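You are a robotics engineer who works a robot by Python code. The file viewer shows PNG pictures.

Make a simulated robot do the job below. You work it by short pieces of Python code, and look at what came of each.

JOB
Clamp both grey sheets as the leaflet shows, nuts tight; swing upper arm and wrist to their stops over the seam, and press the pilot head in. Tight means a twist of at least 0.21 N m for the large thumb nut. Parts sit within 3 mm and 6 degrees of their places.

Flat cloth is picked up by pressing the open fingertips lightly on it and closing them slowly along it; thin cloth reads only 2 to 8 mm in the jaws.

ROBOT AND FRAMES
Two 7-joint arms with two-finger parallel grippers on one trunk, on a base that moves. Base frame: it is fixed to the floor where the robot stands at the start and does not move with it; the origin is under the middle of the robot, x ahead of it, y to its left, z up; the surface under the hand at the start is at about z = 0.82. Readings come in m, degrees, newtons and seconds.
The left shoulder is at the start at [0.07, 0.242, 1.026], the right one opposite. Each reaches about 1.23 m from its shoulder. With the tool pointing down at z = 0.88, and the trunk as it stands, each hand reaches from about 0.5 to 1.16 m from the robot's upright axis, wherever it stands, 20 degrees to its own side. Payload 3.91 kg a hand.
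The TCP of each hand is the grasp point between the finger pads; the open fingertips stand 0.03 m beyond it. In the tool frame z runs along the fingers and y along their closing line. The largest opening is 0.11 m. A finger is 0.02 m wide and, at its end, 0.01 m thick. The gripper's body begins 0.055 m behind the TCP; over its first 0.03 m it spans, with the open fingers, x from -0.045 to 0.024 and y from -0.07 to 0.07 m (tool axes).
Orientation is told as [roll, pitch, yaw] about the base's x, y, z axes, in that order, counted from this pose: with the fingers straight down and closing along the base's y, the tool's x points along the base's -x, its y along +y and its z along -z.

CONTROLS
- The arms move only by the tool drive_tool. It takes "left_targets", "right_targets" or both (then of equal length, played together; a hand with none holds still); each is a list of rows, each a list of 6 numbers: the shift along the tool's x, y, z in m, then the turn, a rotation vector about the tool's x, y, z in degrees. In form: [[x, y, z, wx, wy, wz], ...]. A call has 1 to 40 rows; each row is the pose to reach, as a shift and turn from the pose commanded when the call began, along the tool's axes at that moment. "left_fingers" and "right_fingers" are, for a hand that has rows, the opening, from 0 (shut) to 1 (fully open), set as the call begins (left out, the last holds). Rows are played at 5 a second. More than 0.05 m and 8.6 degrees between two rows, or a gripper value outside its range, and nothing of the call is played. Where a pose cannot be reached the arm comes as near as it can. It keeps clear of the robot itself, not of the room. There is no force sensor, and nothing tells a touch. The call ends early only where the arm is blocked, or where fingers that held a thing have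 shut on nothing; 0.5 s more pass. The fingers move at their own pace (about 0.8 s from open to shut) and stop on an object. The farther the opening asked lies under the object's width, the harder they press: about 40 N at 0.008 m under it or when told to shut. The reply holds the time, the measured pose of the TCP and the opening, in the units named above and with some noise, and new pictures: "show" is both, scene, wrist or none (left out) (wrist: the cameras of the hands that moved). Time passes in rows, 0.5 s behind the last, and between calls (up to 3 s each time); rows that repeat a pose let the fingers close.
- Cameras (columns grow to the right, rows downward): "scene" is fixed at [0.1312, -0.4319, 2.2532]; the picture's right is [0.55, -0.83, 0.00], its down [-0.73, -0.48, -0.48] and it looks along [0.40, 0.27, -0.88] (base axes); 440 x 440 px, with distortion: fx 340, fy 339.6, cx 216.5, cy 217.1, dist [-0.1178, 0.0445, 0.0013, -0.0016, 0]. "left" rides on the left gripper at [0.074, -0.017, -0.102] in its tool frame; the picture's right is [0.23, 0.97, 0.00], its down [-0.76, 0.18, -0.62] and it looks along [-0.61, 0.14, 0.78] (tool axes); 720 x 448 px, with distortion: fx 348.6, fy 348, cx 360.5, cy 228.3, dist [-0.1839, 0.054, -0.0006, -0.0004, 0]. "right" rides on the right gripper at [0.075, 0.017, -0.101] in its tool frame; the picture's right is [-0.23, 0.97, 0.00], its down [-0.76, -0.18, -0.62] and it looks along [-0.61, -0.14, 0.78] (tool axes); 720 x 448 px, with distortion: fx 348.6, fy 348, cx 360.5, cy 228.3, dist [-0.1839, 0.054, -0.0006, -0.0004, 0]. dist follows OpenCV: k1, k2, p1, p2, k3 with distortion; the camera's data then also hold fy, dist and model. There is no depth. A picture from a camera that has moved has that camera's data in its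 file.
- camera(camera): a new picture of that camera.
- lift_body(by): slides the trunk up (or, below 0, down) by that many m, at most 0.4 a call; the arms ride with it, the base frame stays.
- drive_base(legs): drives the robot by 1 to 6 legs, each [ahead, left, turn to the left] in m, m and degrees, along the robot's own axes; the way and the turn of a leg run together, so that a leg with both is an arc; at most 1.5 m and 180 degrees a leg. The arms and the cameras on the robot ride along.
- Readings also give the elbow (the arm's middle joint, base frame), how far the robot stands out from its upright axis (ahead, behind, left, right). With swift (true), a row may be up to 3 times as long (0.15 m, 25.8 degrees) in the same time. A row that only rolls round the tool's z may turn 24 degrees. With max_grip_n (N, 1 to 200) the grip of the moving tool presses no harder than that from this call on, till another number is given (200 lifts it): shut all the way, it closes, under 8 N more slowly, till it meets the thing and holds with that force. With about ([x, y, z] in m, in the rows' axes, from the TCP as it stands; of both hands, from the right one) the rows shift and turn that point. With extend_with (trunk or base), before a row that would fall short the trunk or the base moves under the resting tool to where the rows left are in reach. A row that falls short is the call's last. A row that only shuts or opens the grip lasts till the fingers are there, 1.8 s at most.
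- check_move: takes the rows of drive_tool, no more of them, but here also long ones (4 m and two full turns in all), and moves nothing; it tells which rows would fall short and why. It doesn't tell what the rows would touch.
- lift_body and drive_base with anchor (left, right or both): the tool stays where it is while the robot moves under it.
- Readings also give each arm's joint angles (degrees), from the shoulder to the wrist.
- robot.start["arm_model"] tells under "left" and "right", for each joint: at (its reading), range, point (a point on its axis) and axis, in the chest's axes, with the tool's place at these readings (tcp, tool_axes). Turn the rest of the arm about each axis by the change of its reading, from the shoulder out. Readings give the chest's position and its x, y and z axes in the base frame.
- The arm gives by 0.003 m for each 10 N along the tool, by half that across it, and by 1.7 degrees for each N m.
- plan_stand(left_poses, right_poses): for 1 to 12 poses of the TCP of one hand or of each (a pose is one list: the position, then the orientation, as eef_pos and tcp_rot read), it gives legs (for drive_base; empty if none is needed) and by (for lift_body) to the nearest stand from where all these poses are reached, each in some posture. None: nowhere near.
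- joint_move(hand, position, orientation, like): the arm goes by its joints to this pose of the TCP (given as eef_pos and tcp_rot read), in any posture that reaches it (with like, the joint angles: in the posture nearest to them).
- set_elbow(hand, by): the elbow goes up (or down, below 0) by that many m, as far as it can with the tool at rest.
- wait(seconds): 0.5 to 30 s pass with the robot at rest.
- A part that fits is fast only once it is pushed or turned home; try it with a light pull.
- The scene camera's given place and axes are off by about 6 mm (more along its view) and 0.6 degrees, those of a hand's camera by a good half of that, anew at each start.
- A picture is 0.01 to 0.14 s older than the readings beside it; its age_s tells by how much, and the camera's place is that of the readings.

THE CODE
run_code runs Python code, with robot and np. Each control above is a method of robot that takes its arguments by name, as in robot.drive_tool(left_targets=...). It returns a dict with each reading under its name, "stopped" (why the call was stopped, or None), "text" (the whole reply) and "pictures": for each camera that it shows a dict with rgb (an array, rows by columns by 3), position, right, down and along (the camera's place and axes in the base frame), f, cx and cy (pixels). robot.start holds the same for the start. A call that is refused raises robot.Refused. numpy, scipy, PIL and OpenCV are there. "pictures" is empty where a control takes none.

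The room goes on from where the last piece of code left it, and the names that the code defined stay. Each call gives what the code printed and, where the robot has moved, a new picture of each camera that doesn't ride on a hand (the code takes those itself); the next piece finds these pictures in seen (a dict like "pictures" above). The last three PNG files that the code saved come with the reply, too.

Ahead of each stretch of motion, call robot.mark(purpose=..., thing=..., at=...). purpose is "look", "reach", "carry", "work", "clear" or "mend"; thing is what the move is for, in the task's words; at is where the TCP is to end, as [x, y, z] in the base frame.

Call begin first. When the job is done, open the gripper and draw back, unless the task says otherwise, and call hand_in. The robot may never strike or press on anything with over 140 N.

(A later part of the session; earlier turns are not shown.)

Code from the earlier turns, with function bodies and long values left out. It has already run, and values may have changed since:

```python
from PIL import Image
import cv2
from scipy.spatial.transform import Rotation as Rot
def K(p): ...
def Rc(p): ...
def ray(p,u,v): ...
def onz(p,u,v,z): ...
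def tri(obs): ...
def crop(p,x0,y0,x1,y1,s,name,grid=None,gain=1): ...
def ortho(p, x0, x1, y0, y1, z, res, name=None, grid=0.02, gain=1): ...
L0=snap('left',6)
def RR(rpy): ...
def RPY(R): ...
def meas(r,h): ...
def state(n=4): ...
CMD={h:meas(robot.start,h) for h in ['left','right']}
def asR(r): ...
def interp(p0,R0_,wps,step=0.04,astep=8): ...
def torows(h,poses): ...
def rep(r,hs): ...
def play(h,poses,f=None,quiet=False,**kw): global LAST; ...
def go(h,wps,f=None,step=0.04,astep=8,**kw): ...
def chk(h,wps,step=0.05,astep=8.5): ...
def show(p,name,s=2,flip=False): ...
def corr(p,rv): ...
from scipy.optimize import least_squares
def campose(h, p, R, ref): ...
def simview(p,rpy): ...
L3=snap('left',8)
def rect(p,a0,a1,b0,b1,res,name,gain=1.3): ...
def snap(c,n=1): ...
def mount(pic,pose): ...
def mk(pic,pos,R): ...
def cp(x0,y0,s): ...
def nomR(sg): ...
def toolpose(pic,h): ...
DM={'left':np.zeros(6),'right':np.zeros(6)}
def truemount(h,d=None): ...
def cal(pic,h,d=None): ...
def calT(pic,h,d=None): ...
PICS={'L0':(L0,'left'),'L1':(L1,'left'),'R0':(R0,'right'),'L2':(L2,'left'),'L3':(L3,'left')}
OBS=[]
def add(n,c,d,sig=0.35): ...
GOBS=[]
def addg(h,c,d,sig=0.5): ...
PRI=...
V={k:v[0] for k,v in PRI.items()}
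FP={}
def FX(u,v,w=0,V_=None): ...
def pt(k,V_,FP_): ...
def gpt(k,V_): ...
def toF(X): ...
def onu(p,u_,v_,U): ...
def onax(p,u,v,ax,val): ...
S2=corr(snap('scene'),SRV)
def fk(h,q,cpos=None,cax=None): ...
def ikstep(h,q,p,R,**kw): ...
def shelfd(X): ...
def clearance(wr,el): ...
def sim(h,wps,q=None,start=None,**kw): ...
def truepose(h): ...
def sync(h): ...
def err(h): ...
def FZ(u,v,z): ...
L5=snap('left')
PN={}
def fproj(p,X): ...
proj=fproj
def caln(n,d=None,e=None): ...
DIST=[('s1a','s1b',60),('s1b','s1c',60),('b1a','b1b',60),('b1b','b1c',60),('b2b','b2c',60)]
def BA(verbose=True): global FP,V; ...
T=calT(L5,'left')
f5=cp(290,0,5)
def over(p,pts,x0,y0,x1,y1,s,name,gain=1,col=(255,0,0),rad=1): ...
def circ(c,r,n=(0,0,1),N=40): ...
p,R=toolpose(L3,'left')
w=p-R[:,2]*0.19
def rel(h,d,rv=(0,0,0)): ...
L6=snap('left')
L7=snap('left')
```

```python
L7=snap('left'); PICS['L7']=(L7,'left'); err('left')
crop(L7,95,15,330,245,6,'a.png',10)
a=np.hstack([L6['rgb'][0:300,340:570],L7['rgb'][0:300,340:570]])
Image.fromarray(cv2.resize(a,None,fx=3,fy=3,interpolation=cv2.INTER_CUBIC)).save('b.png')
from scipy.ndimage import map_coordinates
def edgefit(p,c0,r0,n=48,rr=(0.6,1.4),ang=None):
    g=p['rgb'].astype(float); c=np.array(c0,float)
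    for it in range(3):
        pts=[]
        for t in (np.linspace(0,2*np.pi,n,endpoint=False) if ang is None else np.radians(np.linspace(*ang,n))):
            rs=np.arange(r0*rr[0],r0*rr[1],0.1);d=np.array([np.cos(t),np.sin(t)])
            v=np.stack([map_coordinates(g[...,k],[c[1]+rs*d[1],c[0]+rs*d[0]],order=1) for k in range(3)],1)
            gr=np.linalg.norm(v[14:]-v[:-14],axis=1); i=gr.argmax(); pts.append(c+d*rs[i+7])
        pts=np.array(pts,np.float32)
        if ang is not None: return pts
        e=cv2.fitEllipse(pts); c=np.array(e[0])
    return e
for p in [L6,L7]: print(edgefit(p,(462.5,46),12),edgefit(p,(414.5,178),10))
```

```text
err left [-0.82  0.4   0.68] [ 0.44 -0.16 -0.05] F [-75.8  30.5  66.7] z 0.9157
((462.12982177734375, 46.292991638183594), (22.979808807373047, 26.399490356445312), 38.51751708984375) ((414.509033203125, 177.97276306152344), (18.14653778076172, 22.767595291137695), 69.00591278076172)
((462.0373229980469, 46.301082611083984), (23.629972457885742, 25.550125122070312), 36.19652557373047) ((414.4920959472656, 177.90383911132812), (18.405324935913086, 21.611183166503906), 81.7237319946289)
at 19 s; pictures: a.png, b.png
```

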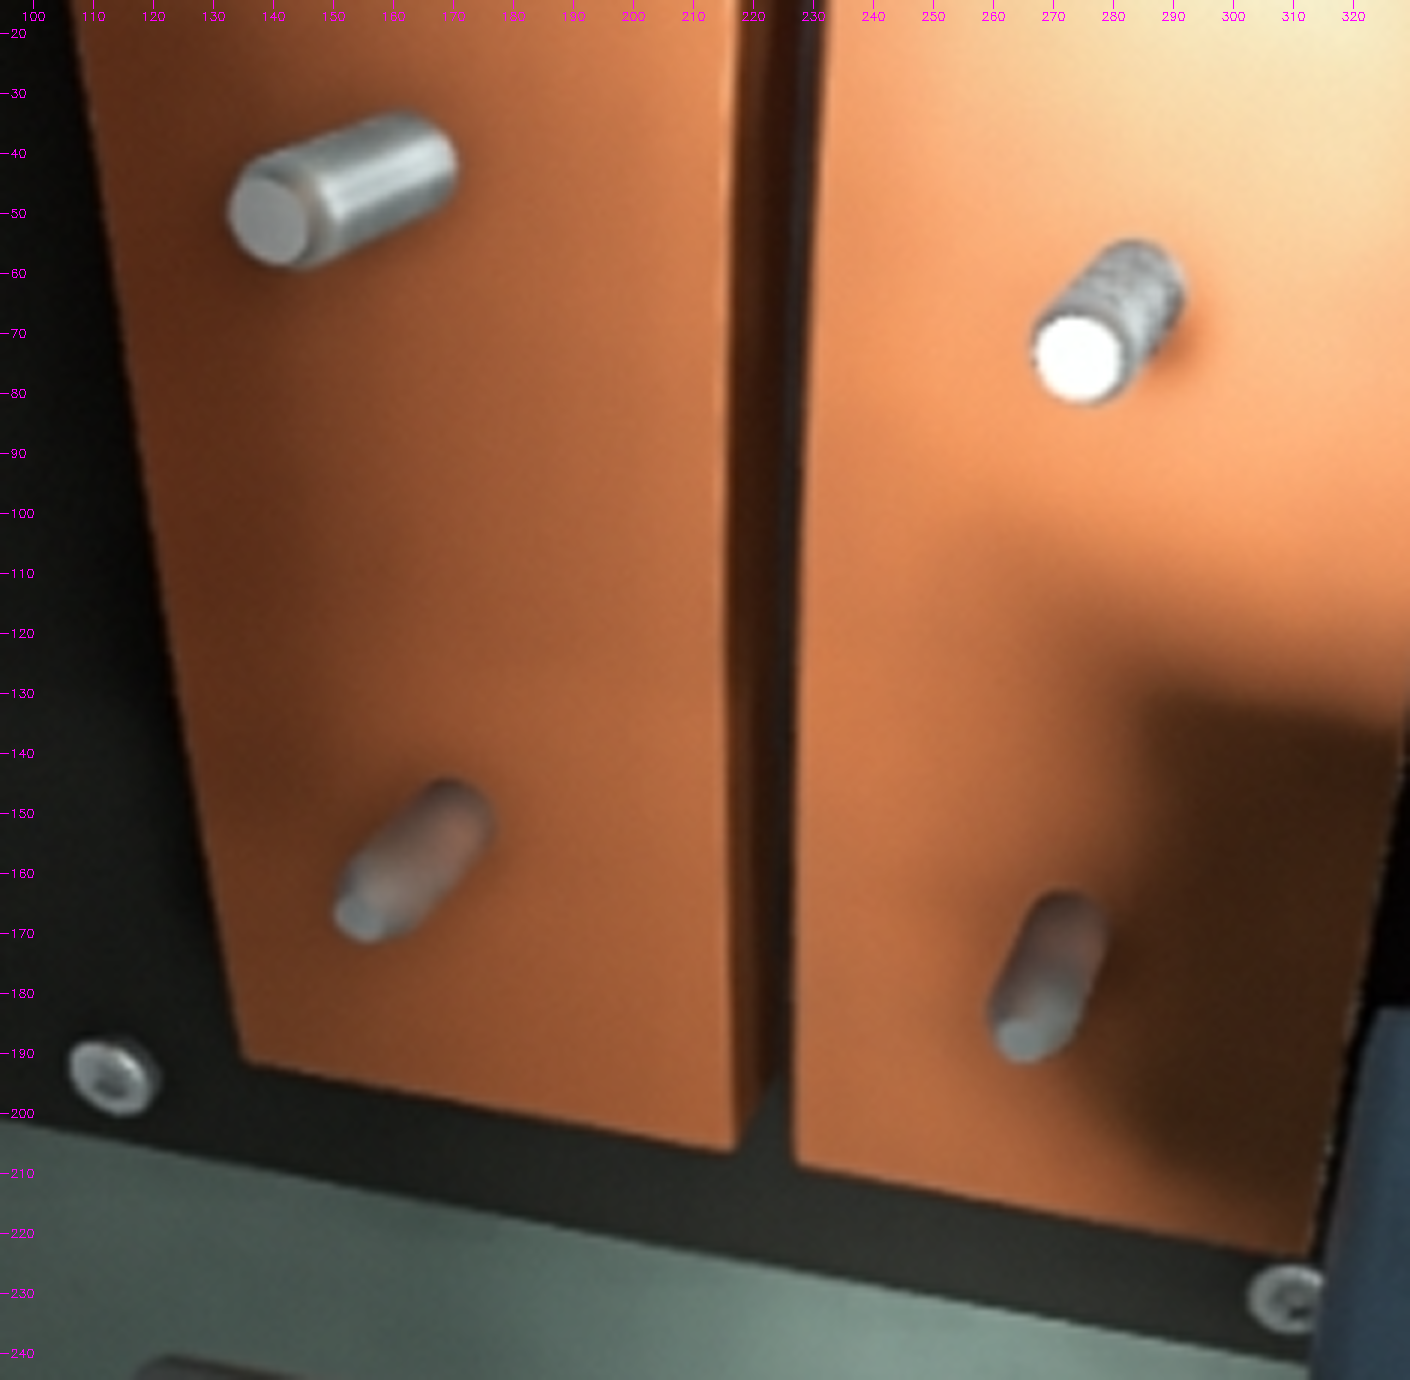

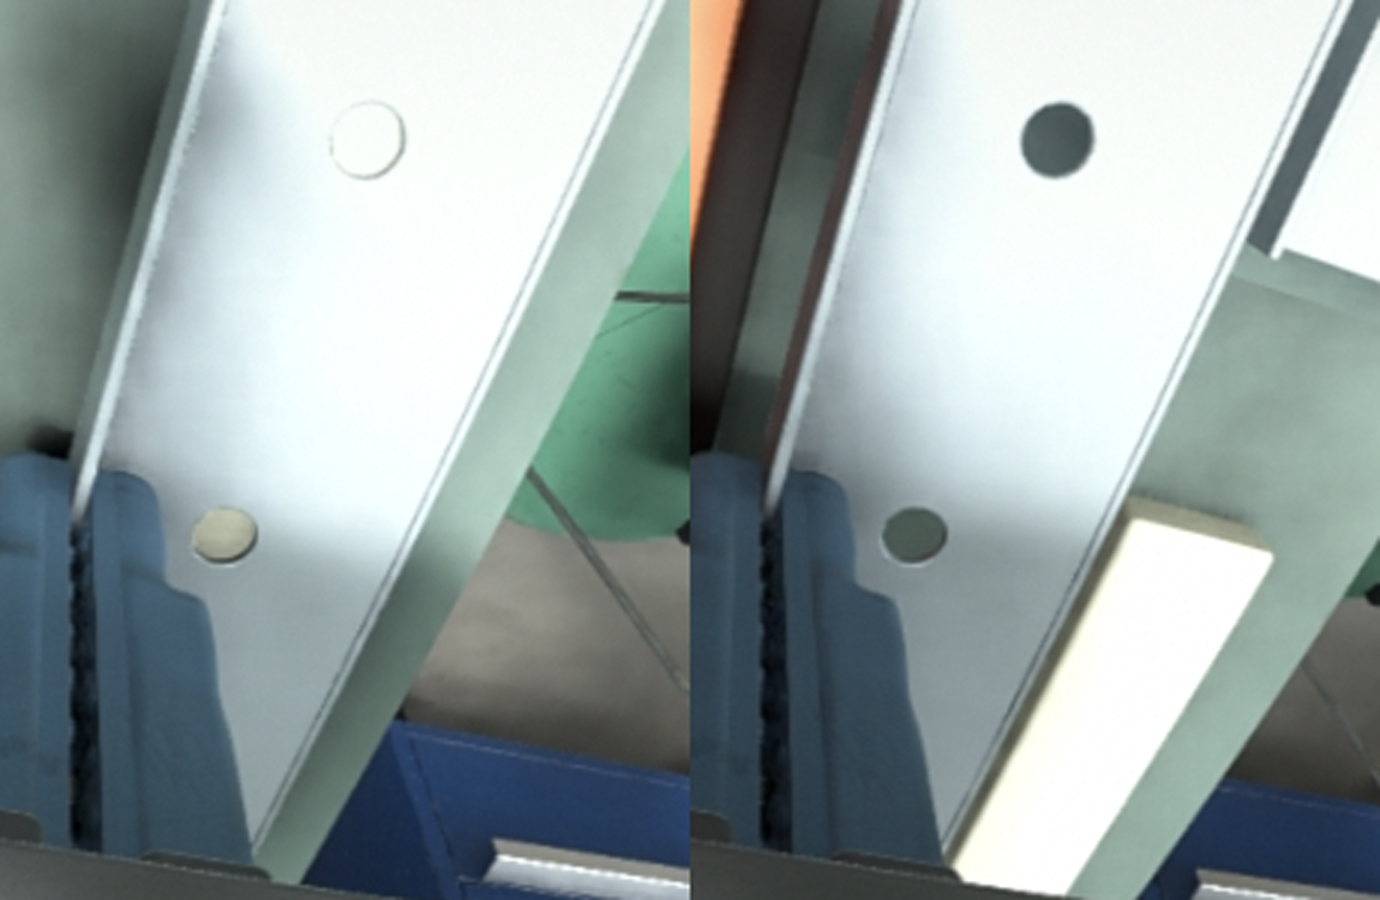

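```python
add('L7',cp(95,15,6),{('t',1,0):(269,221),('t',-1,0):(1077,359),('b',1,0):(408,161),('b',-1,0):(1133,291),('t',1,1):(359,917),('t',-1,1):(1022,1040),('b',1,1):(452,821),('b',-1,1):(1064,930),
 ('c',2,1):(243,1058),('c',1,1):(735,1153),('c',-1,1):(794,1164),('c',-2,1):(1307,1260),'scrBL':(110,1078)})
import time; t=time.time(); BA(); print(time.time()-t)
def posen(n):
    pic,h=PICS[n]; e=PN.get(n,np.zeros(6)); p,R=toolpose(pic,h)
    return p+e[:3]/1000,Rot.from_rotvec(e[3:],degrees=True).as_matrix()@R
def onplane(p,u,v,n,d):
    r_=ray(p,u,v);o=p['position'];return o+r_*(d-o@n)/(r_@n)
def inhand(h,pic,uva,uvb,nrm,dist=0.06):
    T=calT(pic,h); d=0.033
    for i in range(5):
        A=onplane(T,*uva,nrm,d);B=onplane(T,*uvb,nrm,d); o=T['position']@nrm
        d=o+(d-o)*dist/np.linalg.norm(A-B)
    return A,B
nrm=toolpose(L6,'left')[1].T@np.array([0,0,-1.]); print(nrm)
A,B=inhand('left',L7,(462.05,46.3),(414.45,177.95),nrm); print(A*1000,B*1000)
def placepose(A,B,nrm,WA,WB):
    a=(A-B)/np.linalg.norm(A-B); M=np.stack([a,np.cross(nrm,a),nrm],1)
    w=(WA-WB)/np.linalg.norm(WA-WB); n=np.array([0,0,-1.]); W=np.stack([w,np.cross(n,w),n],1)
    R=W@M.T; return WB-R@B,R
PP=placepose(A,B,nrm,FX(30,-60,1),FX(30,0,1)); print(PP[0],toF(PP[0]),RPY(PP[1]))
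print([FP[k] for k in ['s1a','s1b','s1c','spot']])
_=sim('left',[(PP[0]+[0,0,0.026],PP[1])])
```

```text
rms 0.6990408799825129
L [ 0.37  0.67 -2.17  0.31 -0.26  0.14] [0.61 0.28 0.78 0.07 0.12 0.09]
R [-5.39  1.67 -0.96  0.02 -0.08 -0.38] [0.58 0.33 0.78 0.09 0.13 0.09]
fx=663.97(0.57) fy=-70.96(0.51) fz=847.39(1.08) fyaw=5.34(0.10) cu1=3.22(0.07) cu2=57.80(0.17) cv=94.75(0.19) pu=30.09(0.09) pv=60.03(0.14) ph=19.26(0.21) sh=20.75(0.28) fa=9.55(0.11) ftz=29.70(0.30) fty=55.69(0.33) fx0=0.15(0.21)
  L0 [-0.02  0.03 -0.5   0.06 -0.03 -0.03]
  L1 [-0.75  0.2  -0.13 -0.02  0.09 -0.04]
  L4 [-0.43 -0.14  0.81 -0.07  0.02  0.07]
  L5 [ 1.25 -0.08 -0.17 -0.01 -0.   -0.06]
  L7 [ 0.33 -0.7  -0.3   0.14 -0.03 -0.01]
  R0 [-0.19  0.68  0.36  0.    0.    0.07]
6.350526571273804
[0.0059 0.002  1.    ]
[60.3858 25.1825 35.0151] [ 0.3868 25.1978 35.3674]
[ 0.7188 -0.0657  0.8838] [55.1265  0.1727 36.4198] [-0.1155 -0.3365 95.3211]
[array([ 0.4858, -0.0376,  0.8376]), array([0.4798, 0.022 , 0.8356]), array([0.4745, 0.0818, 0.8354]), array([0.6887, 0.1363, 0.8197])]
[ 0.719 -0.066  0.91 ] [-0. -0. 95.] q [106.  21. -89.  97. -74.  96.  -9.] el [0.56 0.41 1.04] clr 11 err 0.0000
at 19 s; pictures: none, as the robot has not moved
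```

```python
robot.mark(purpose='carry',thing='grey sheet',at=PP[0].tolist())
def goT(h,wps,**kw):
    # waypoints in true (camera derived) poses; remove the present tracking offset
    p,R=truepose(h); dp=p-CMD[h][0]; dR=CMD[h][1].T@R
    return go(h,[(np.array(w[0])-dp,None if w[1] is None else asR(w[1])@dR.T)+tuple(w[2:]) for w in wps],**kw)
r=goT('left',[(FZ(-30,12,0.9125),PP[1],0.025),(FZ(35,0,0.910),PP[1],0.022),(PP[0]+[0,0,0.0245],PP[1],0.011)]); err('left')
L8=snap('left'); show(L8,'a.png')
```

```text
left t 21.4 pos [ 0.6882 -0.0709  0.9041] rot [4.5, -1.7, 94.5] w 0.0015 err mm [-31.5  -4.8  -3.5] deg [ 1.4  4.6 -0.8] 
   q [105.8, 21.9, -87.4, 99.7, -70.0, 97.6, -5.9] elbow [0.5665, 0.4106, 1.0368] chest [0.0058, -0.0019, 0.8968]
STOPPED time: 21.4
left_eef_pos: [0.6882, -0.0709, 0.9041]
left_tcp_rot: [4.5, -1.7, 94.5]
left_width: 0.0015
left_joint angles: [105.8, 21.9, -87.4, 99.7, -70.0, 97.6, -5.9]
left_elbow: [0.5665, 0.4106, 1.0368]
right_eef_pos: [0.5375, -0.4339, 1.0053]
right_tcp_rot: [0.1, 0.0, 0.0]
right_width: 0.1099
right_joint angles: [-2.6, 118.7, 23.6, 120.4, -55.5, 91.2, -142.5]
right_elbow: [0.1163, -0.7117, 1.1678]
left joints allow a turn about the tool's z of: [170.0, -210.0]
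trunk travel left (down, up): [-0.342, 0.598]
robot x, y, heading: [-0.0011, -0.0016, -0.0]
stands out: [0.756, 0.27, 0.479, 0.813]
chest position: [0.0058, -0.0019, 0.8968]
chest axes: [[1.0, -0.0004, -0.0073], [0.0004, 1.0, 0.0032], [0.0073, -0.0032, 1.0]]
stopped in row 8 (left hand): the arm was blocked; the commanded pose is now the measured one
err left [-1.57  2.17  0.42] [0.12 0.12 0.12] F [22.8  0.1 57.1] z 0.9045
at 21 s; pictures: scene, a.png
```

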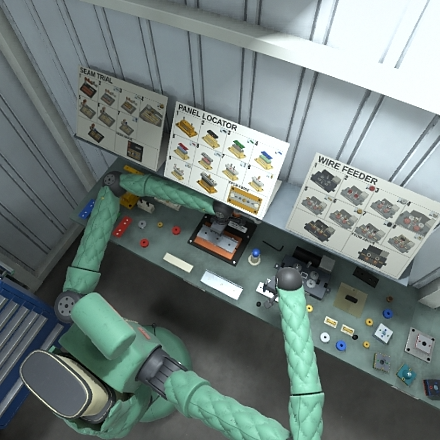

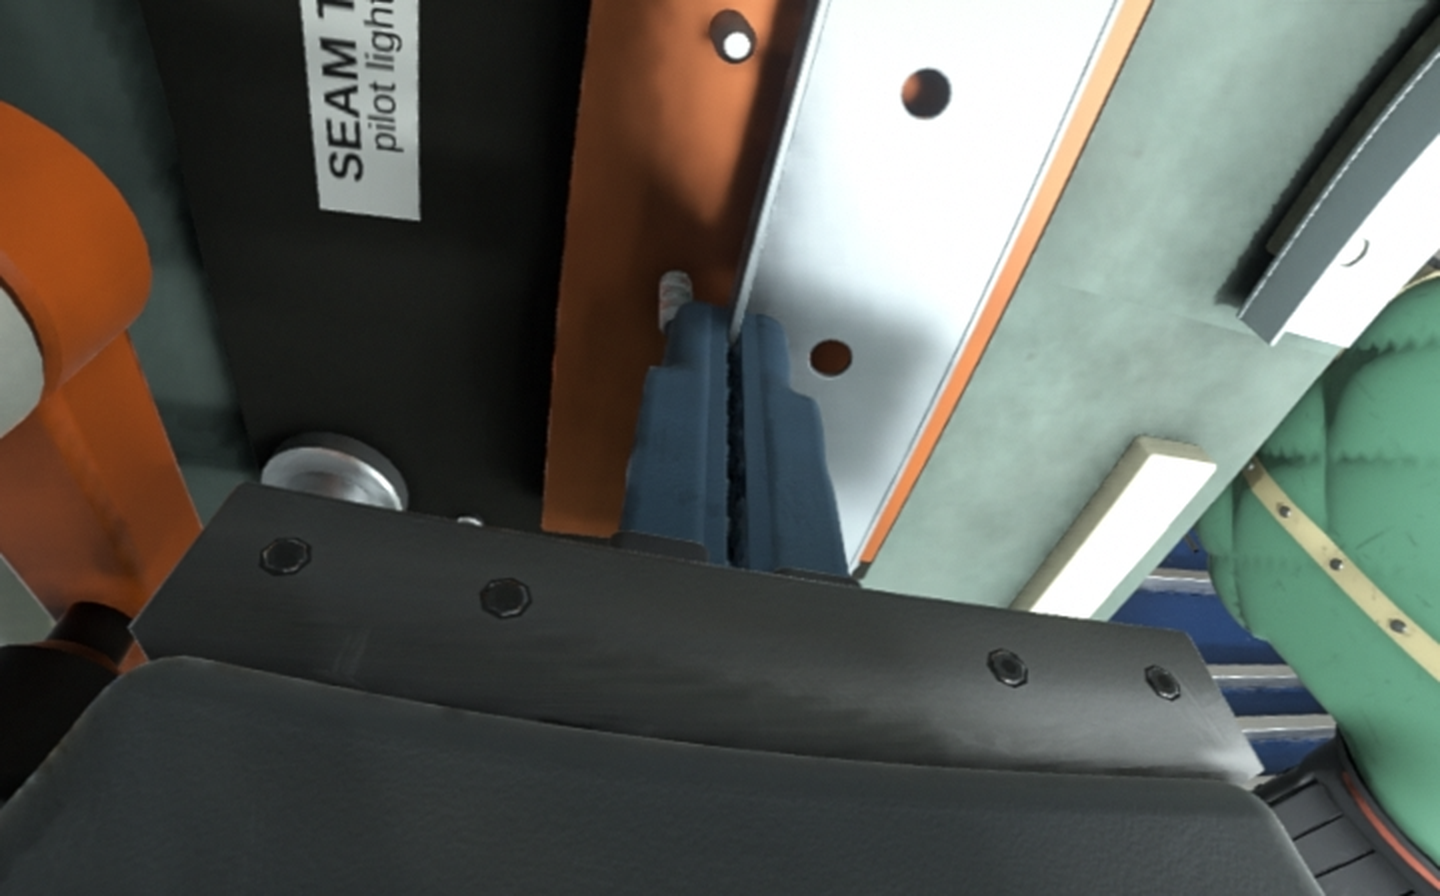

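```python
Rb=snap('right'); show(Rb,'a.png')
crop(Rb,580,60,720,260,6,'b.png',10)
rect(L3,0.55,0.72,0.66,0.80,0.00006,'c.png',1.5)
```

```text
at 21 s; pictures: a.png, b.png, c.png
```

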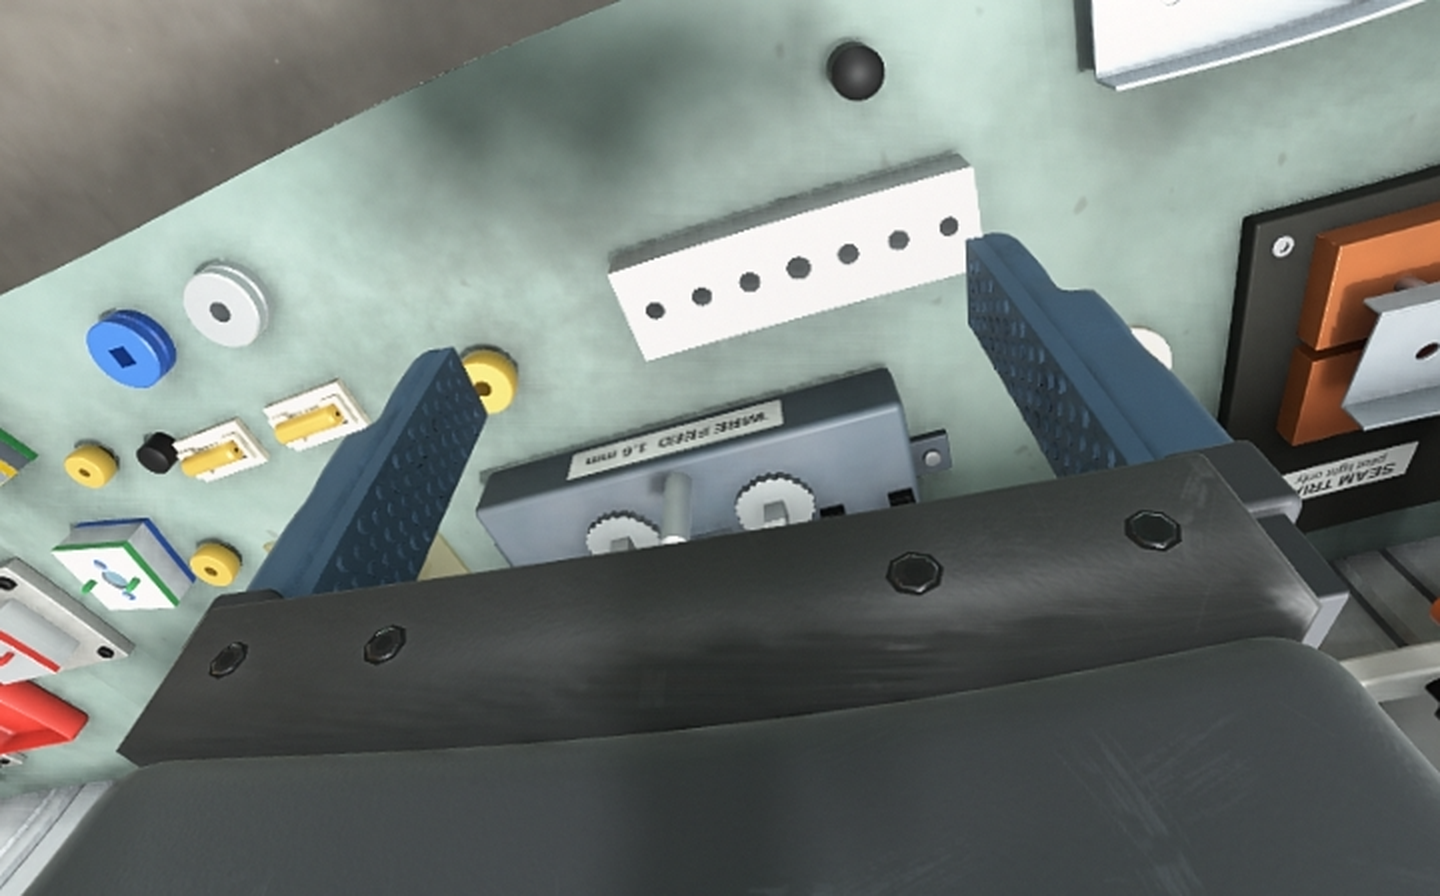

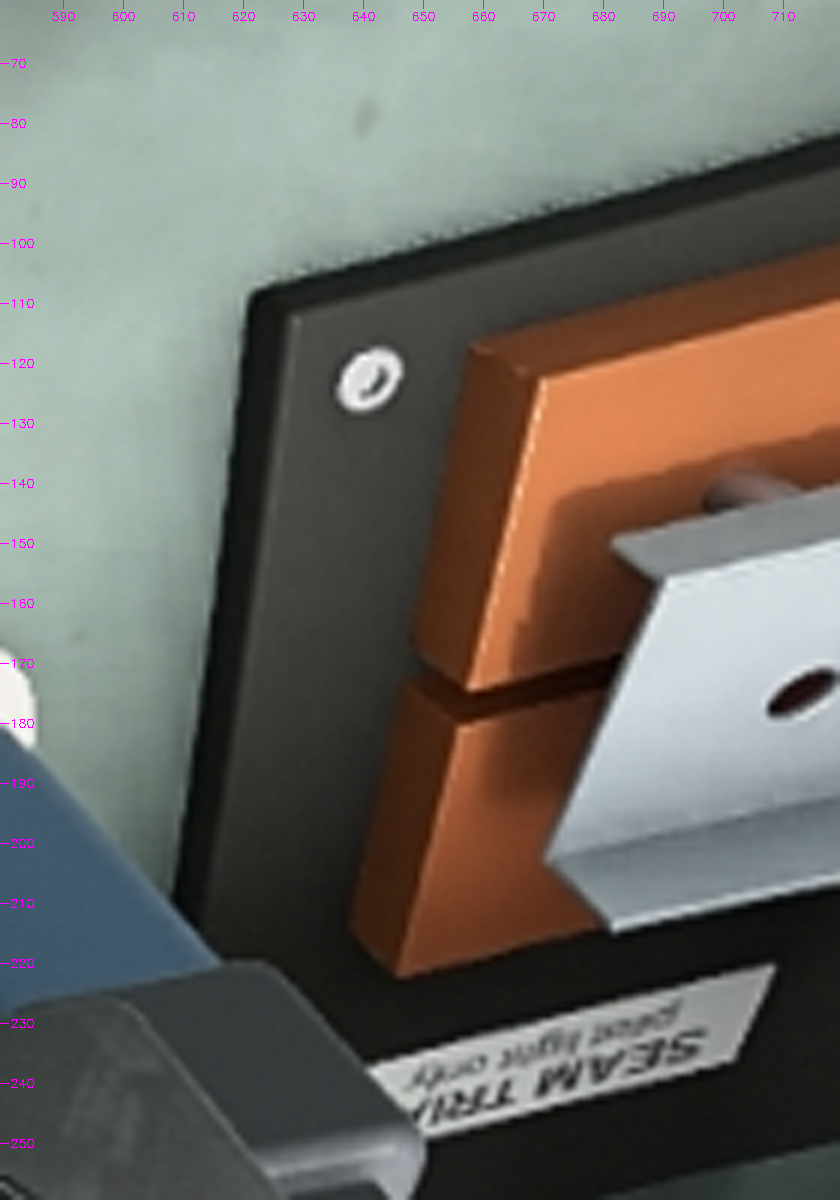

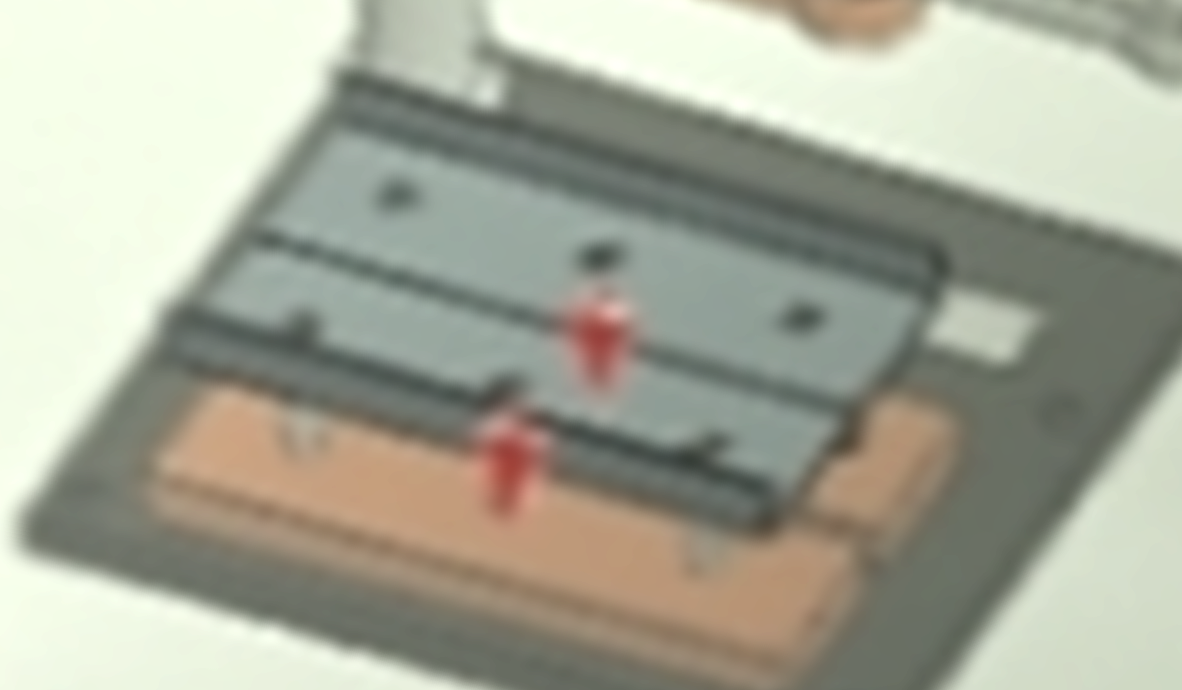

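```python
PICS['Rb']=(Rb,'right'); fb=cp(580,60,6)
add('Rb',fb,{('c',-2,-1):(541,378),('c',-1,-1):(468,691),('c',1,-1):(457,724),('c',2,-1):(399,978),'scrFR':(371,380),'lab1':(776,964),'lab2':(736,1061)})
L8=snap('left'); PICS['L8']=(L8,'left')
e=edgefit(L8,(368,22.3),6.5); print(e)
add('L8',lambda x,y:(x,y),{('t',1,-1):e[0]})
add('L8',cp(0,0,2),{'lab1':(420.5,220.5),'lab2':(319.5,208.5),('c',2,1):(542,529)},0.6)
BA()
pL,RL=posen('L8'); c=caln('Rb'); cT=mk(c,RL.T@(c['position']-pL),RL.T@Rc(c))
for xy in [(610,541),(663,582),(544,859),(612,933)]: print(onax(cT,*fb(*xy),0,0.0905)*1000)
print(edgefit(L8,(462.5,46),12),edgefit(L8,(414.5,178),10))
T=calT(L8,'left'); print([onax(T,u/2,v/2,2,0.0345)*1000 for u,v in [(1125,0),(1018,240),(860,562)]])
print(toF(pL),RPY(RL))
```

```text
((368.0254821777344, 22.31337547302246), (12.876015663146973, 12.957780838012695), 37.627479553222656)
rms 0.7182092181153266
L [ 1.07  0.44 -2.96  0.29 -0.34  0.1 ] [0.56 0.25 0.77 0.06 0.11 0.08]
R [-4.76  1.87 -1.78  0.04 -0.13 -0.37] [0.53 0.3  0.77 0.08 0.12 0.08]
fx=664.33(0.43) fy=-71.20(0.46) fz=847.67(0.98) fyaw=5.35(0.08) cu1=3.23(0.07) cu2=57.94(0.14) cv=94.93(0.16) pu=30.12(0.09) pv=60.07(0.13) ph=19.39(0.21) sh=20.80(0.28) fa=9.61(0.11) ftz=29.71(0.30) fty=56.06(0.33) fx0=0.18(0.22)
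  L0 [ 0.08 -0.03 -0.54  0.05 -0.04 -0.03]
  L1 [-0.75  0.3   0.   -0.02  0.07 -0.05]
  L4 [-0.55 -0.11  0.86 -0.07  0.01  0.06]
  L5 [ 1.1   0.07 -0.27 -0.    0.01 -0.07]
  L7 [ 0.46 -0.55 -0.63  0.12 -0.03 -0.03]
  L8 [-0.05 -1.17 -0.34  0.01  0.01  0.08]
  R0 [ 0.01  0.22  0.27 -0.02 -0.03  0.05]
  Rb [-0.19  1.35  0.72  0.04  0.05  0.03]
[90.5    53.7824 45.0316]
[90.5    53.6255 33.9433]
[90.5    -0.528  34.9878]
[90.5    -1.2906 17.7616]
((462.5853271484375, 46.45497131347656), (23.94992446899414, 25.673215866088867), 34.788490295410156) ((415.060791015625, 178.5113525390625), (18.3863525390625, 21.072725296020508), 83.61051940917969)
[array([87.4485, 55.4781, 34.5   ]), array([38.3626, 55.886 , 34.5   ]), array([-63.4523,  56.404 ,  34.5   ])]
[22.2753 -0.7804 56.5117] [ 4.6245 -1.8333 94.6927]
at 21 s; pictures: none, as the robot has not moved
```

```python
def fdir(): 
    a=np.radians(V['fyaw']); return np.array([np.cos(a),np.sin(a),0]),np.array([-np.sin(a),np.cos(a),0])
def rot(ax,deg): return Rot.from_rotvec(np.array(ax,float)*deg,degrees=True).as_matrix()
eu,ev=fdir(); ez=np.array([0,0,1.])
A,B=inhand('left',L7,(462.4,46.4),(414.8,178.2),nrm); print(A*1000,B*1000)
PP=placepose(A,B,nrm,FX(30,-60,1),FX(30,0,1)); print(toF(PP[0]),RPY(PP[1]))
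sync('left')
robot.mark(purpose='mend',thing='grey sheet',at=FX(23,0,62).tolist())
r=go('left',[(FX(23,0,62),rot(ev,10)@PP[1],0.003)]); err('left')
robot.mark(purpose='carry',thing='grey sheet',at=PP[0].tolist())
r=goT('left',[(FX(43,0,62),rot(ev,10)@PP[1],0.007),(FX(49,0,61.5),rot(ev,3)@PP[1],0.003),(FX(54.8,0.4,60.5),PP[1],0.003)]); err('left')
L9=snap('left'); show(L9,'a.png'); Rb2=snap('right'); crop(Rb2,580,60,720,260,5,'b.png',10)
```

```text
[60.9671 25.0688 33.8795] [ 0.9683 25.2125 34.2316]
[55.1452  0.707  35.2874] [-0.1155 -0.3365 95.2101]
sync left [-1.57  2.17  0.42] [0.12 0.12 0.12]
left t 22.3 pos [ 0.6848 -0.0701  0.9094] rot [9.1, 0.2, 95.0] w 0.0015 err mm [-2.4 -1.  -0.3] deg [-0.4 -0.8 -0.2] 
   q [104.8, 22.1, -86.0, 98.4, -66.3, 97.9, -6.1] elbow [0.5656, 0.4125, 1.0317] chest [0.006, -0.0031, 0.8974]
err left [-2.74 -1.02  0.04] [-0.42 -0.87 -0.15] F [20.2 -0.8 62. ] z 0.9097
left t 24.5 pos [ 0.7199 -0.0668  0.9056] rot [-0.1, -0.1, 95.0] w 0.0015 err mm [-1.7 -2.1 -2.5] deg [-0.6 -0.9 -0.4] 
   q [106.5, 22.1, -88.2, 97.8, -74.2, 95.6, -8.2] elbow [0.5656, 0.4107, 1.0418] chest [0.006, -0.0032, 0.897]
err left [-2.38 -0.5  -0.27] [-0.6  -0.83 -0.32] F [55.2  0.9 60.2] z 0.9079
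at 24 s; pictures: scene, a.png, b.png
```

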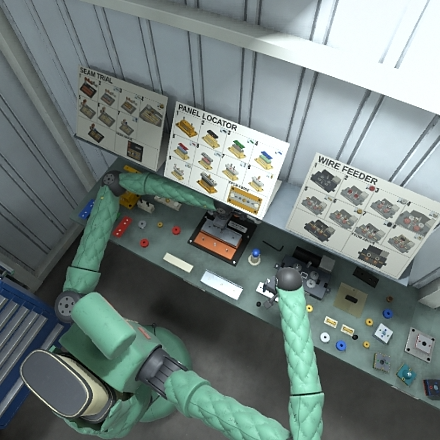

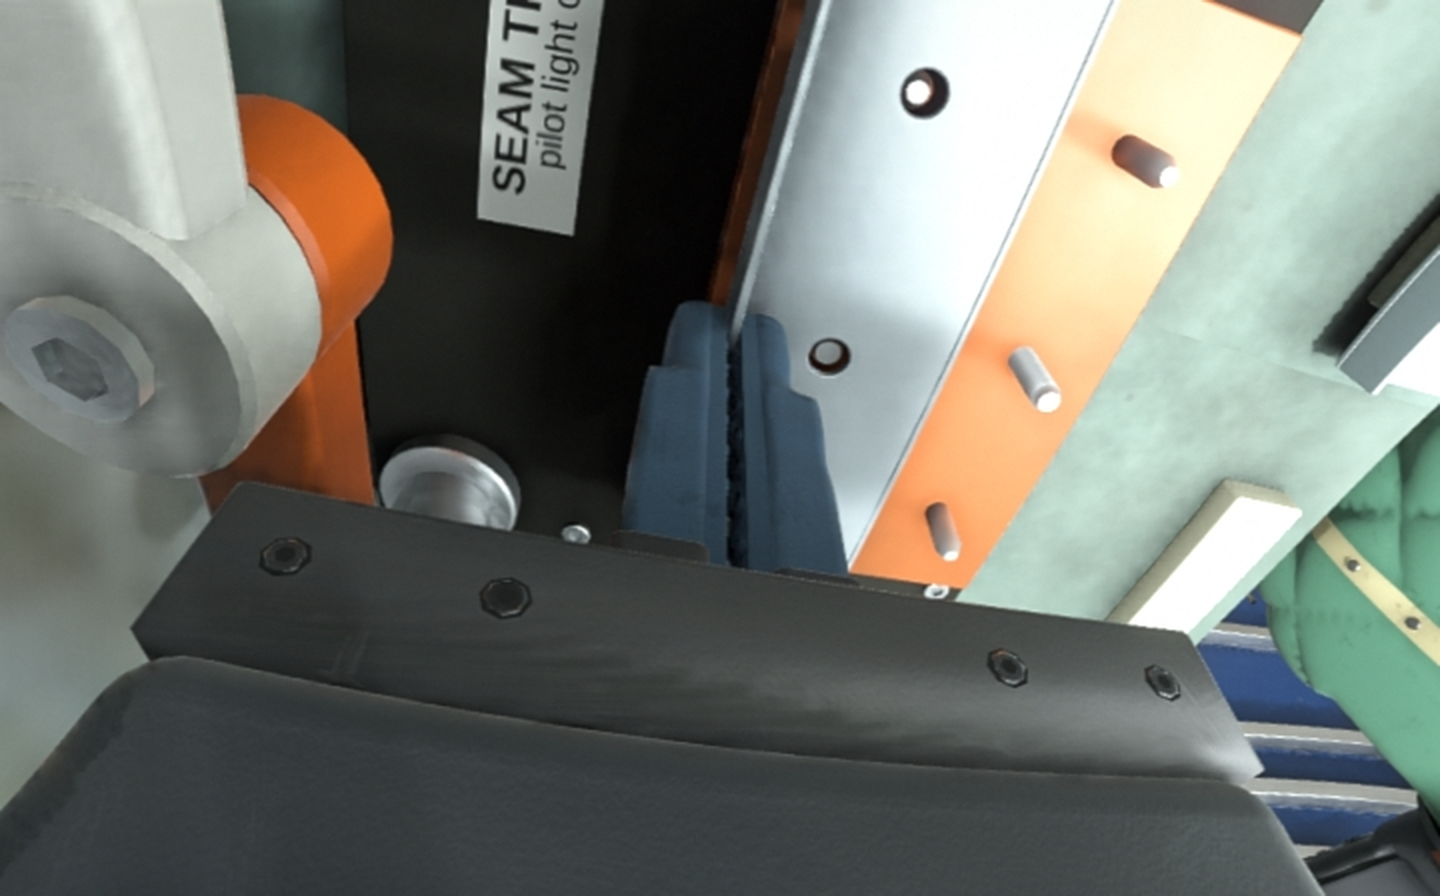

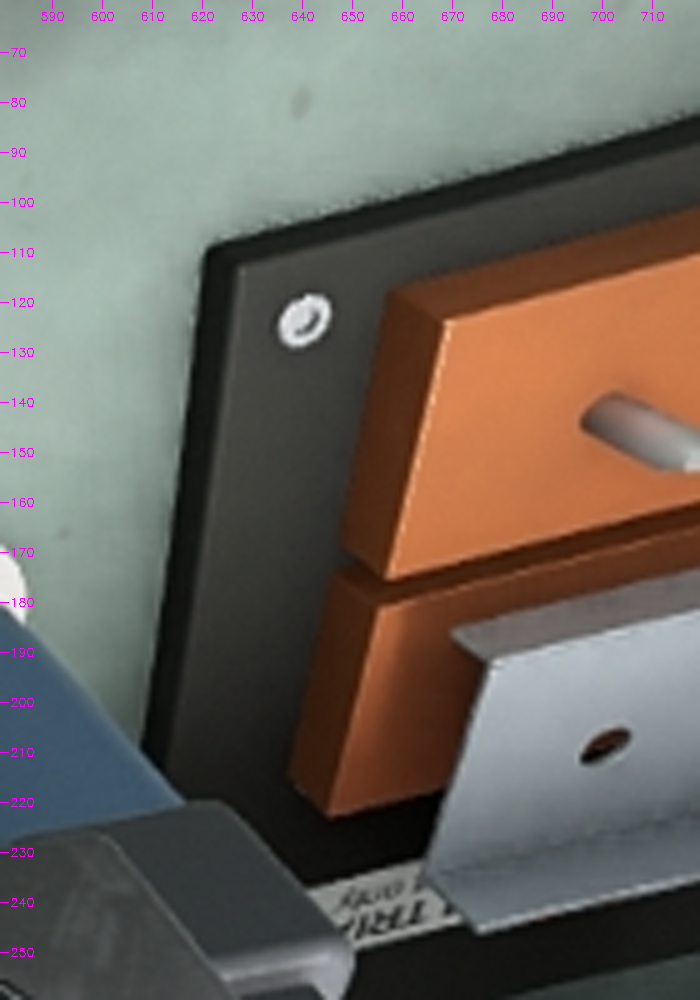

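```python
L9=snap('left'); PICS['L9']=(L9,'left')
crop(L9,390,20,610,300,5,'a.png',10)
d={}
for k,c0,r0 in [(('t',1,-1),(459,46),6),(('t',1,0),(412.5,176),6.5),(('t',-1,-1),(583.5,88),5),(('t',-1,0),(523.5,200.5),5.5),(('t',-1,1),(475,277),3)]:
    e=edgefit(L9,c0,r0,rr=(0.5,1.4) if r0>4 else (0.3,1.7)); print(k,e); d[k]=e[0]
add('L9',lambda x,y:(x,y),d)
add('L9',cp(0,0,2),{'lab1':(574,236.5),'lab2':(477,218.5),('c',-2,-1):(1302,36),('c',-2,1):(965,588),'scrBL':(576,535),'scrFL':(937,592)},0.6)
OBS=[o for o in OBS if o[1]!='elb']
add('L9',cp(0,0,2),{'elb':(69,367)},1.0); add('L1',cp(85,0,7),{'elb':(520,916)},0.6); add('R0',cp(540,20,5),{'elb':(667,1119)},0.6)
BA()
print('elbow hub',toF(FP['elb']))
pL,RL=posen('L9')
ea,eb=edgefit(L9,(462.5,46),12,rr=(0.8,1.3)),edgefit(L9,(414.5,178),10,rr=(0.8,1.3)); print(ea,eb)
A,B=inhand('left',L9,ea[0],eb[0],nrm); print(A*1000,B*1000,toF(pL+RL@A),toF(pL+RL@B))
```

```text
('t', 1, -1) ((458.56268310546875, 45.72532653808594), (11.805892944335938, 12.248250961303711), 58.29037857055664)
('t', 1, 0) ((413.2100524902344, 175.02027893066406), (13.029617309570312, 14.45603084564209), 78.2115478515625)
('t', -1, -1) ((584.2195434570312, 87.87191772460938), (8.738441467285156, 11.082982063293457), 41.51314163208008)
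('t', -1, 0) ((524.10595703125, 200.64822387695312), (9.055983543395996, 12.198277473449707), 62.06035614013672)
('t', -1, 1) ((475.1399230957031, 277.4955749511719), (4.49901819229126, 7.5412163734436035), 80.83663940429688)
rms 0.7543511435533244
L [ 0.87  0.39 -2.88  0.27 -0.29  0.07] [0.5  0.23 0.75 0.06 0.09 0.07]
R [-4.92  1.83 -1.71  0.03 -0.08 -0.39] [0.48 0.28 0.75 0.08 0.11 0.08]
fx=664.14(0.37) fy=-71.01(0.43) fz=847.68(0.90) fyaw=5.36(0.08) cu1=3.22(0.07) cu2=57.81(0.13) cv=94.84(0.15) pu=30.11(0.07) pv=60.03(0.11) ph=19.63(0.19) sh=21.13(0.22) fa=9.60(0.11) ftz=29.71(0.30) fty=56.01(0.32) fx0=0.18(0.22)
  L0 [ 0.14 -0.06 -0.53  0.04 -0.04 -0.04]
  L1 [-0.72  0.28  0.13 -0.03  0.07 -0.06]
  L4 [-0.53  0.01  0.77 -0.05  0.02  0.06]
  L5 [ 1.12  0.14 -0.28 -0.    0.01 -0.07]
  L7 [ 0.37 -0.35 -0.39  0.07 -0.03 -0.04]
  L8 [-0.25 -0.97 -0.33  0.01  0.02  0.07]
  L9 [ 0.13 -0.69 -0.6   0.01  0.03  0.04]
  R0 [-0.    0.29  0.57 -0.01 -0.02  0.05]
  Rb [-0.13  1.67  0.75  0.04  0.05  0.04]
  big R0 ('b', -1, -1) [-0.77 -0.88]
  big R0 ('b', 1, 0) [-0.9  -0.61]
  big L7 ('b', 1, 1) [ 0.55 -0.91]
  big L9 ('c', -2, -1) [1.96 0.85]
elbow hub [130.5155 -30.0897 110.8242]
((462.014404296875, 46.211387634277344), (23.987260818481445, 25.778400421142578), 31.612205505371094) ((414.4041748046875, 177.73471069335938), (18.388534545898438, 20.646833419799805), 89.04862213134766)
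[60.888  25.0433 34.4202] [ 0.889  25.1109 34.7724] [ 30.2083 -60.7544  24.9894] [30.3462 -0.7549 24.7875]
at 24 s; pictures: a.png
```

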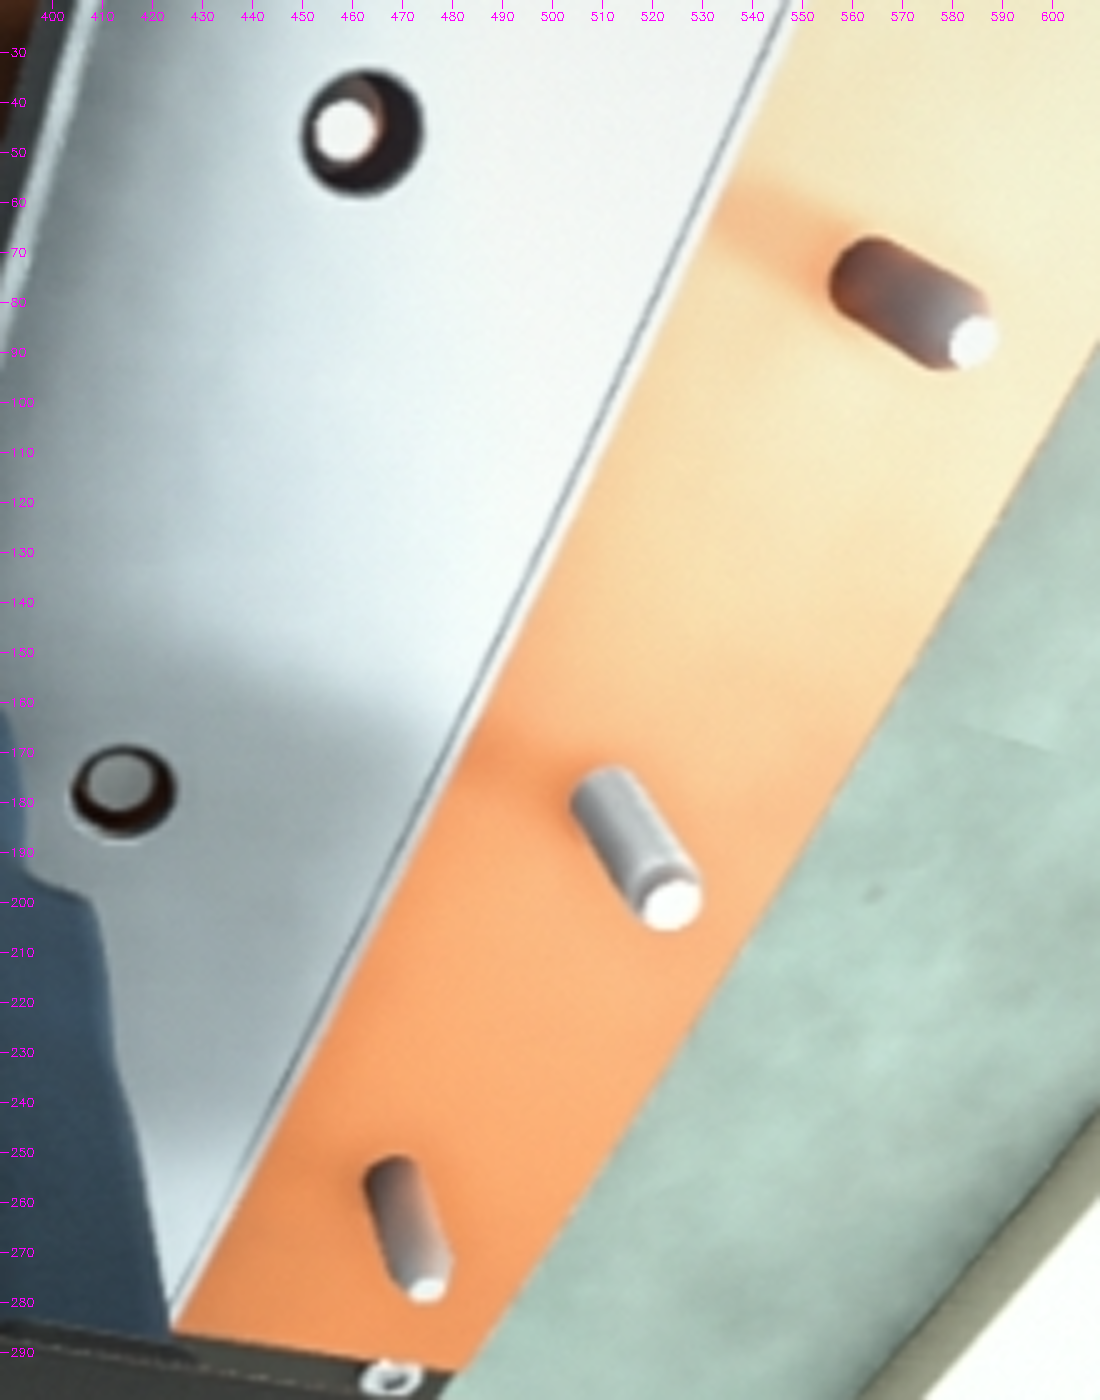

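```python
def dF(u,v,w): 
    eu,ev=fdir(); return (eu*u+ev*v+ez*w)/1000
p=CMD['left'][0]
r=go('left',[(p+dF(-0.2,0.7,-1.5),None),(p+dF(-0.2,0.7,-8),None,0.0022),(p+dF(-0.2,0.7,-23.8),None,0.004)]); err('left')
L10=snap('left'); show(L10,'a.png'); Rb2=snap('right'); crop(Rb2,580,60,720,260,5,'b.png',10)
```

```text
left t 26.3 pos [ 0.7202 -0.0661  0.8849] rot [-0.1, -0.1, 95.0] w 0.0015 err mm [-1.1 -2.1  0.6] deg [-0.6 -0.9 -0.4] 
   q [105.1, 22.4, -88.9, 98.8, -75.6, 94.4, -7.8] elbow [0.5639, 0.4132, 1.0324] chest [0.0059, -0.0031, 0.897]
err left [-2.15 -0.25  0.01] [-0.61 -0.84 -0.42] F [55.4  1.6 36.7] z 0.8843
at 26 s; pictures: scene, a.png, b.png
```

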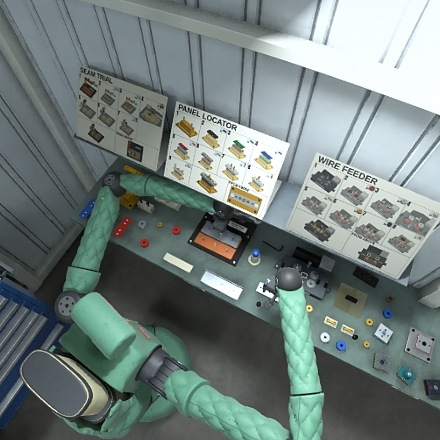

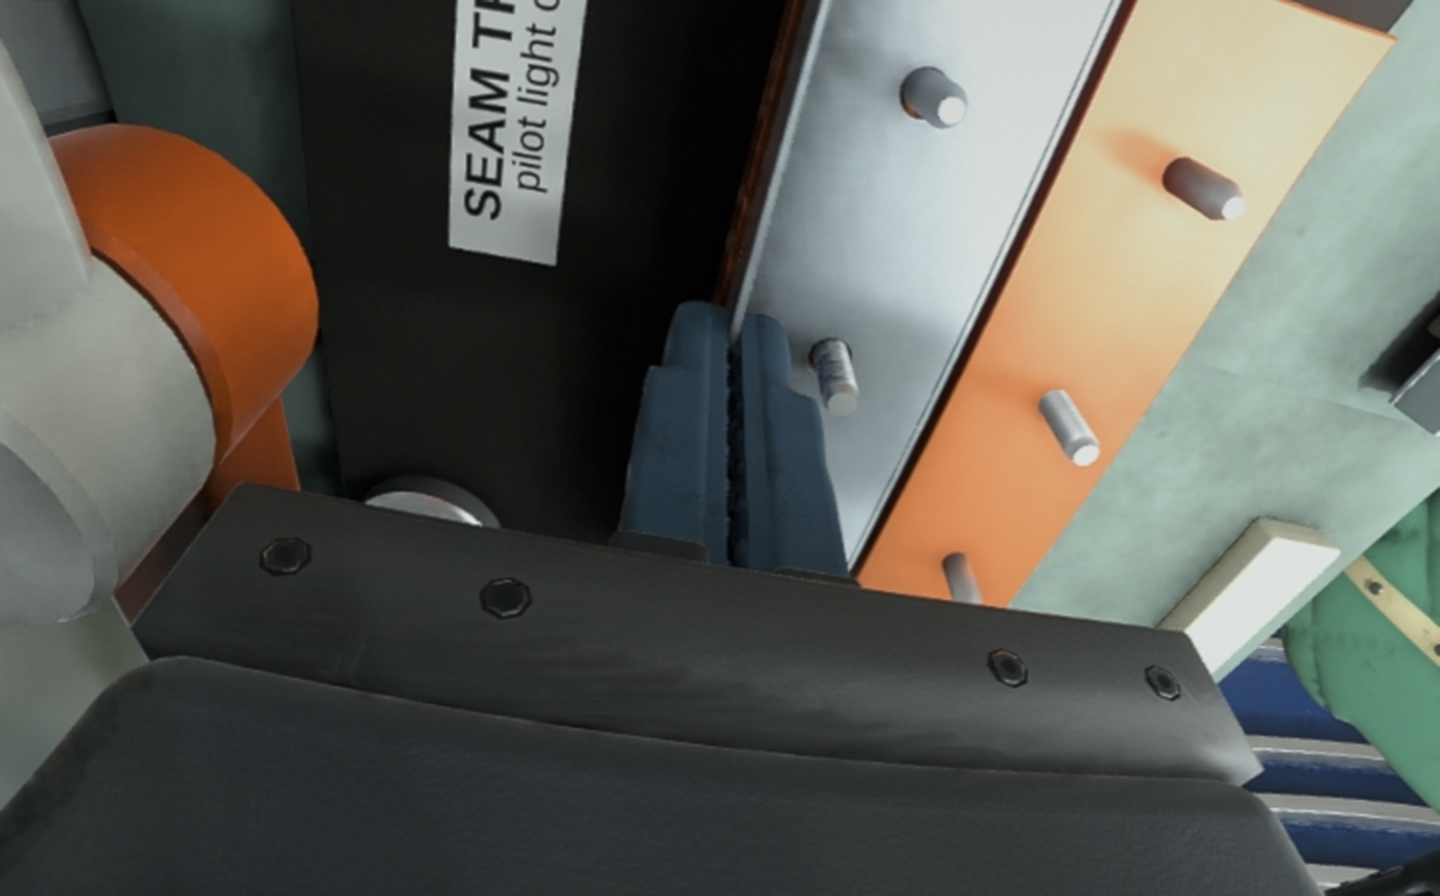

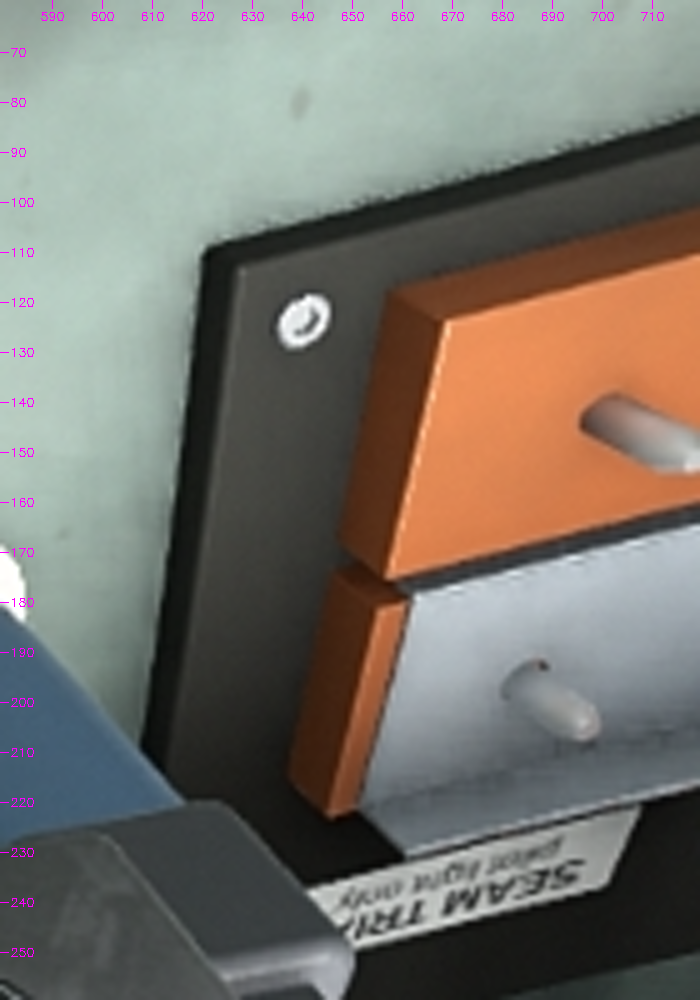

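```python
h2=onz(caln('L7'),1177/2-.5,73/2-.5,0.836); print(toF(h2))
print(toF(onz(caln('Rb'),1117/2-.5,88/2-.5,0.8515)),toF(onz(caln('L7'),1069/2-.5,170/2-.5,0.8515)))
G2=FZ(-150,toF(h2)[1]-60,0.8705); print(G2)
wp=[(G2+[0,0,0.1],[0,0,-70]),(G2,[0,0,-85]),(G2+[0,0,0.06],[0,0,-85]),(FZ(-120,-50,0.94),[0,0,-175]),(FZ(-55,0,0.925),[0,0,-264.7]),(FZ(-55,0,0.884),[0,0,-264.7])]
_=sim('right',wp); _=chk('right',wp)
```

```text
[-174.7814  -50.1338  -11.6812]
[-149.9762 -199.7198    3.8188] [-150.1393  -20.9227    3.8188]
[ 0.5251 -0.1947  0.8705]
[ 0.525 -0.195  0.97 ] [ -0.   0. -70.] q [-12. 147.  31. 127. -39.  65. -62.] el [ 0.2  -0.53  1.34] clr 99 err 0.0001
[ 0.525 -0.195  0.87 ] [ -0.  -0. -85.] q [-20. 147.  29. 133. -48.  56. -41.] el [ 0.25 -0.52  1.32] clr 120 err 0.0000
[ 0.525 -0.195  0.931] [ -0.  -0. -85.] q [-16. 145.  31. 130. -43.  62. -43.] el [ 0.22 -0.53  1.33] clr 121 err 0.0000
[ 0.549 -0.132  0.94 ] [   0.   -0. -175.] q [-24. 147.  43. 125. -45.  66.  54.] el [ 0.29 -0.52  1.31] clr 90 err 0.0001
[ 0.609 -0.076  0.925] [ 0.  0. 95.] q [-41. 147.  58. 117. -54.  73. 152.] el [ 0.39 -0.51  1.24] clr 34 err 0.0000
[ 0.609 -0.076  0.884] [ 0.  0. 95.] q [-44. 147.  58. 119. -58.  71. 154.] el [ 0.41 -0.51  1.22] clr 47 err 0.0000
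right hand would fall short: row 25, 26, 27, 28, 29, 30, 31, 32, 33, 34, 35, 36 (row 25: joint 1, 7 at its end (1 is at the shoulder); short by 0.004 m and 103.0 degrees; another posture of the arm reaches the last pose; with extend_with the robot looks for a place from which the rows are in reach)
at 26 s; pictures: scene
```

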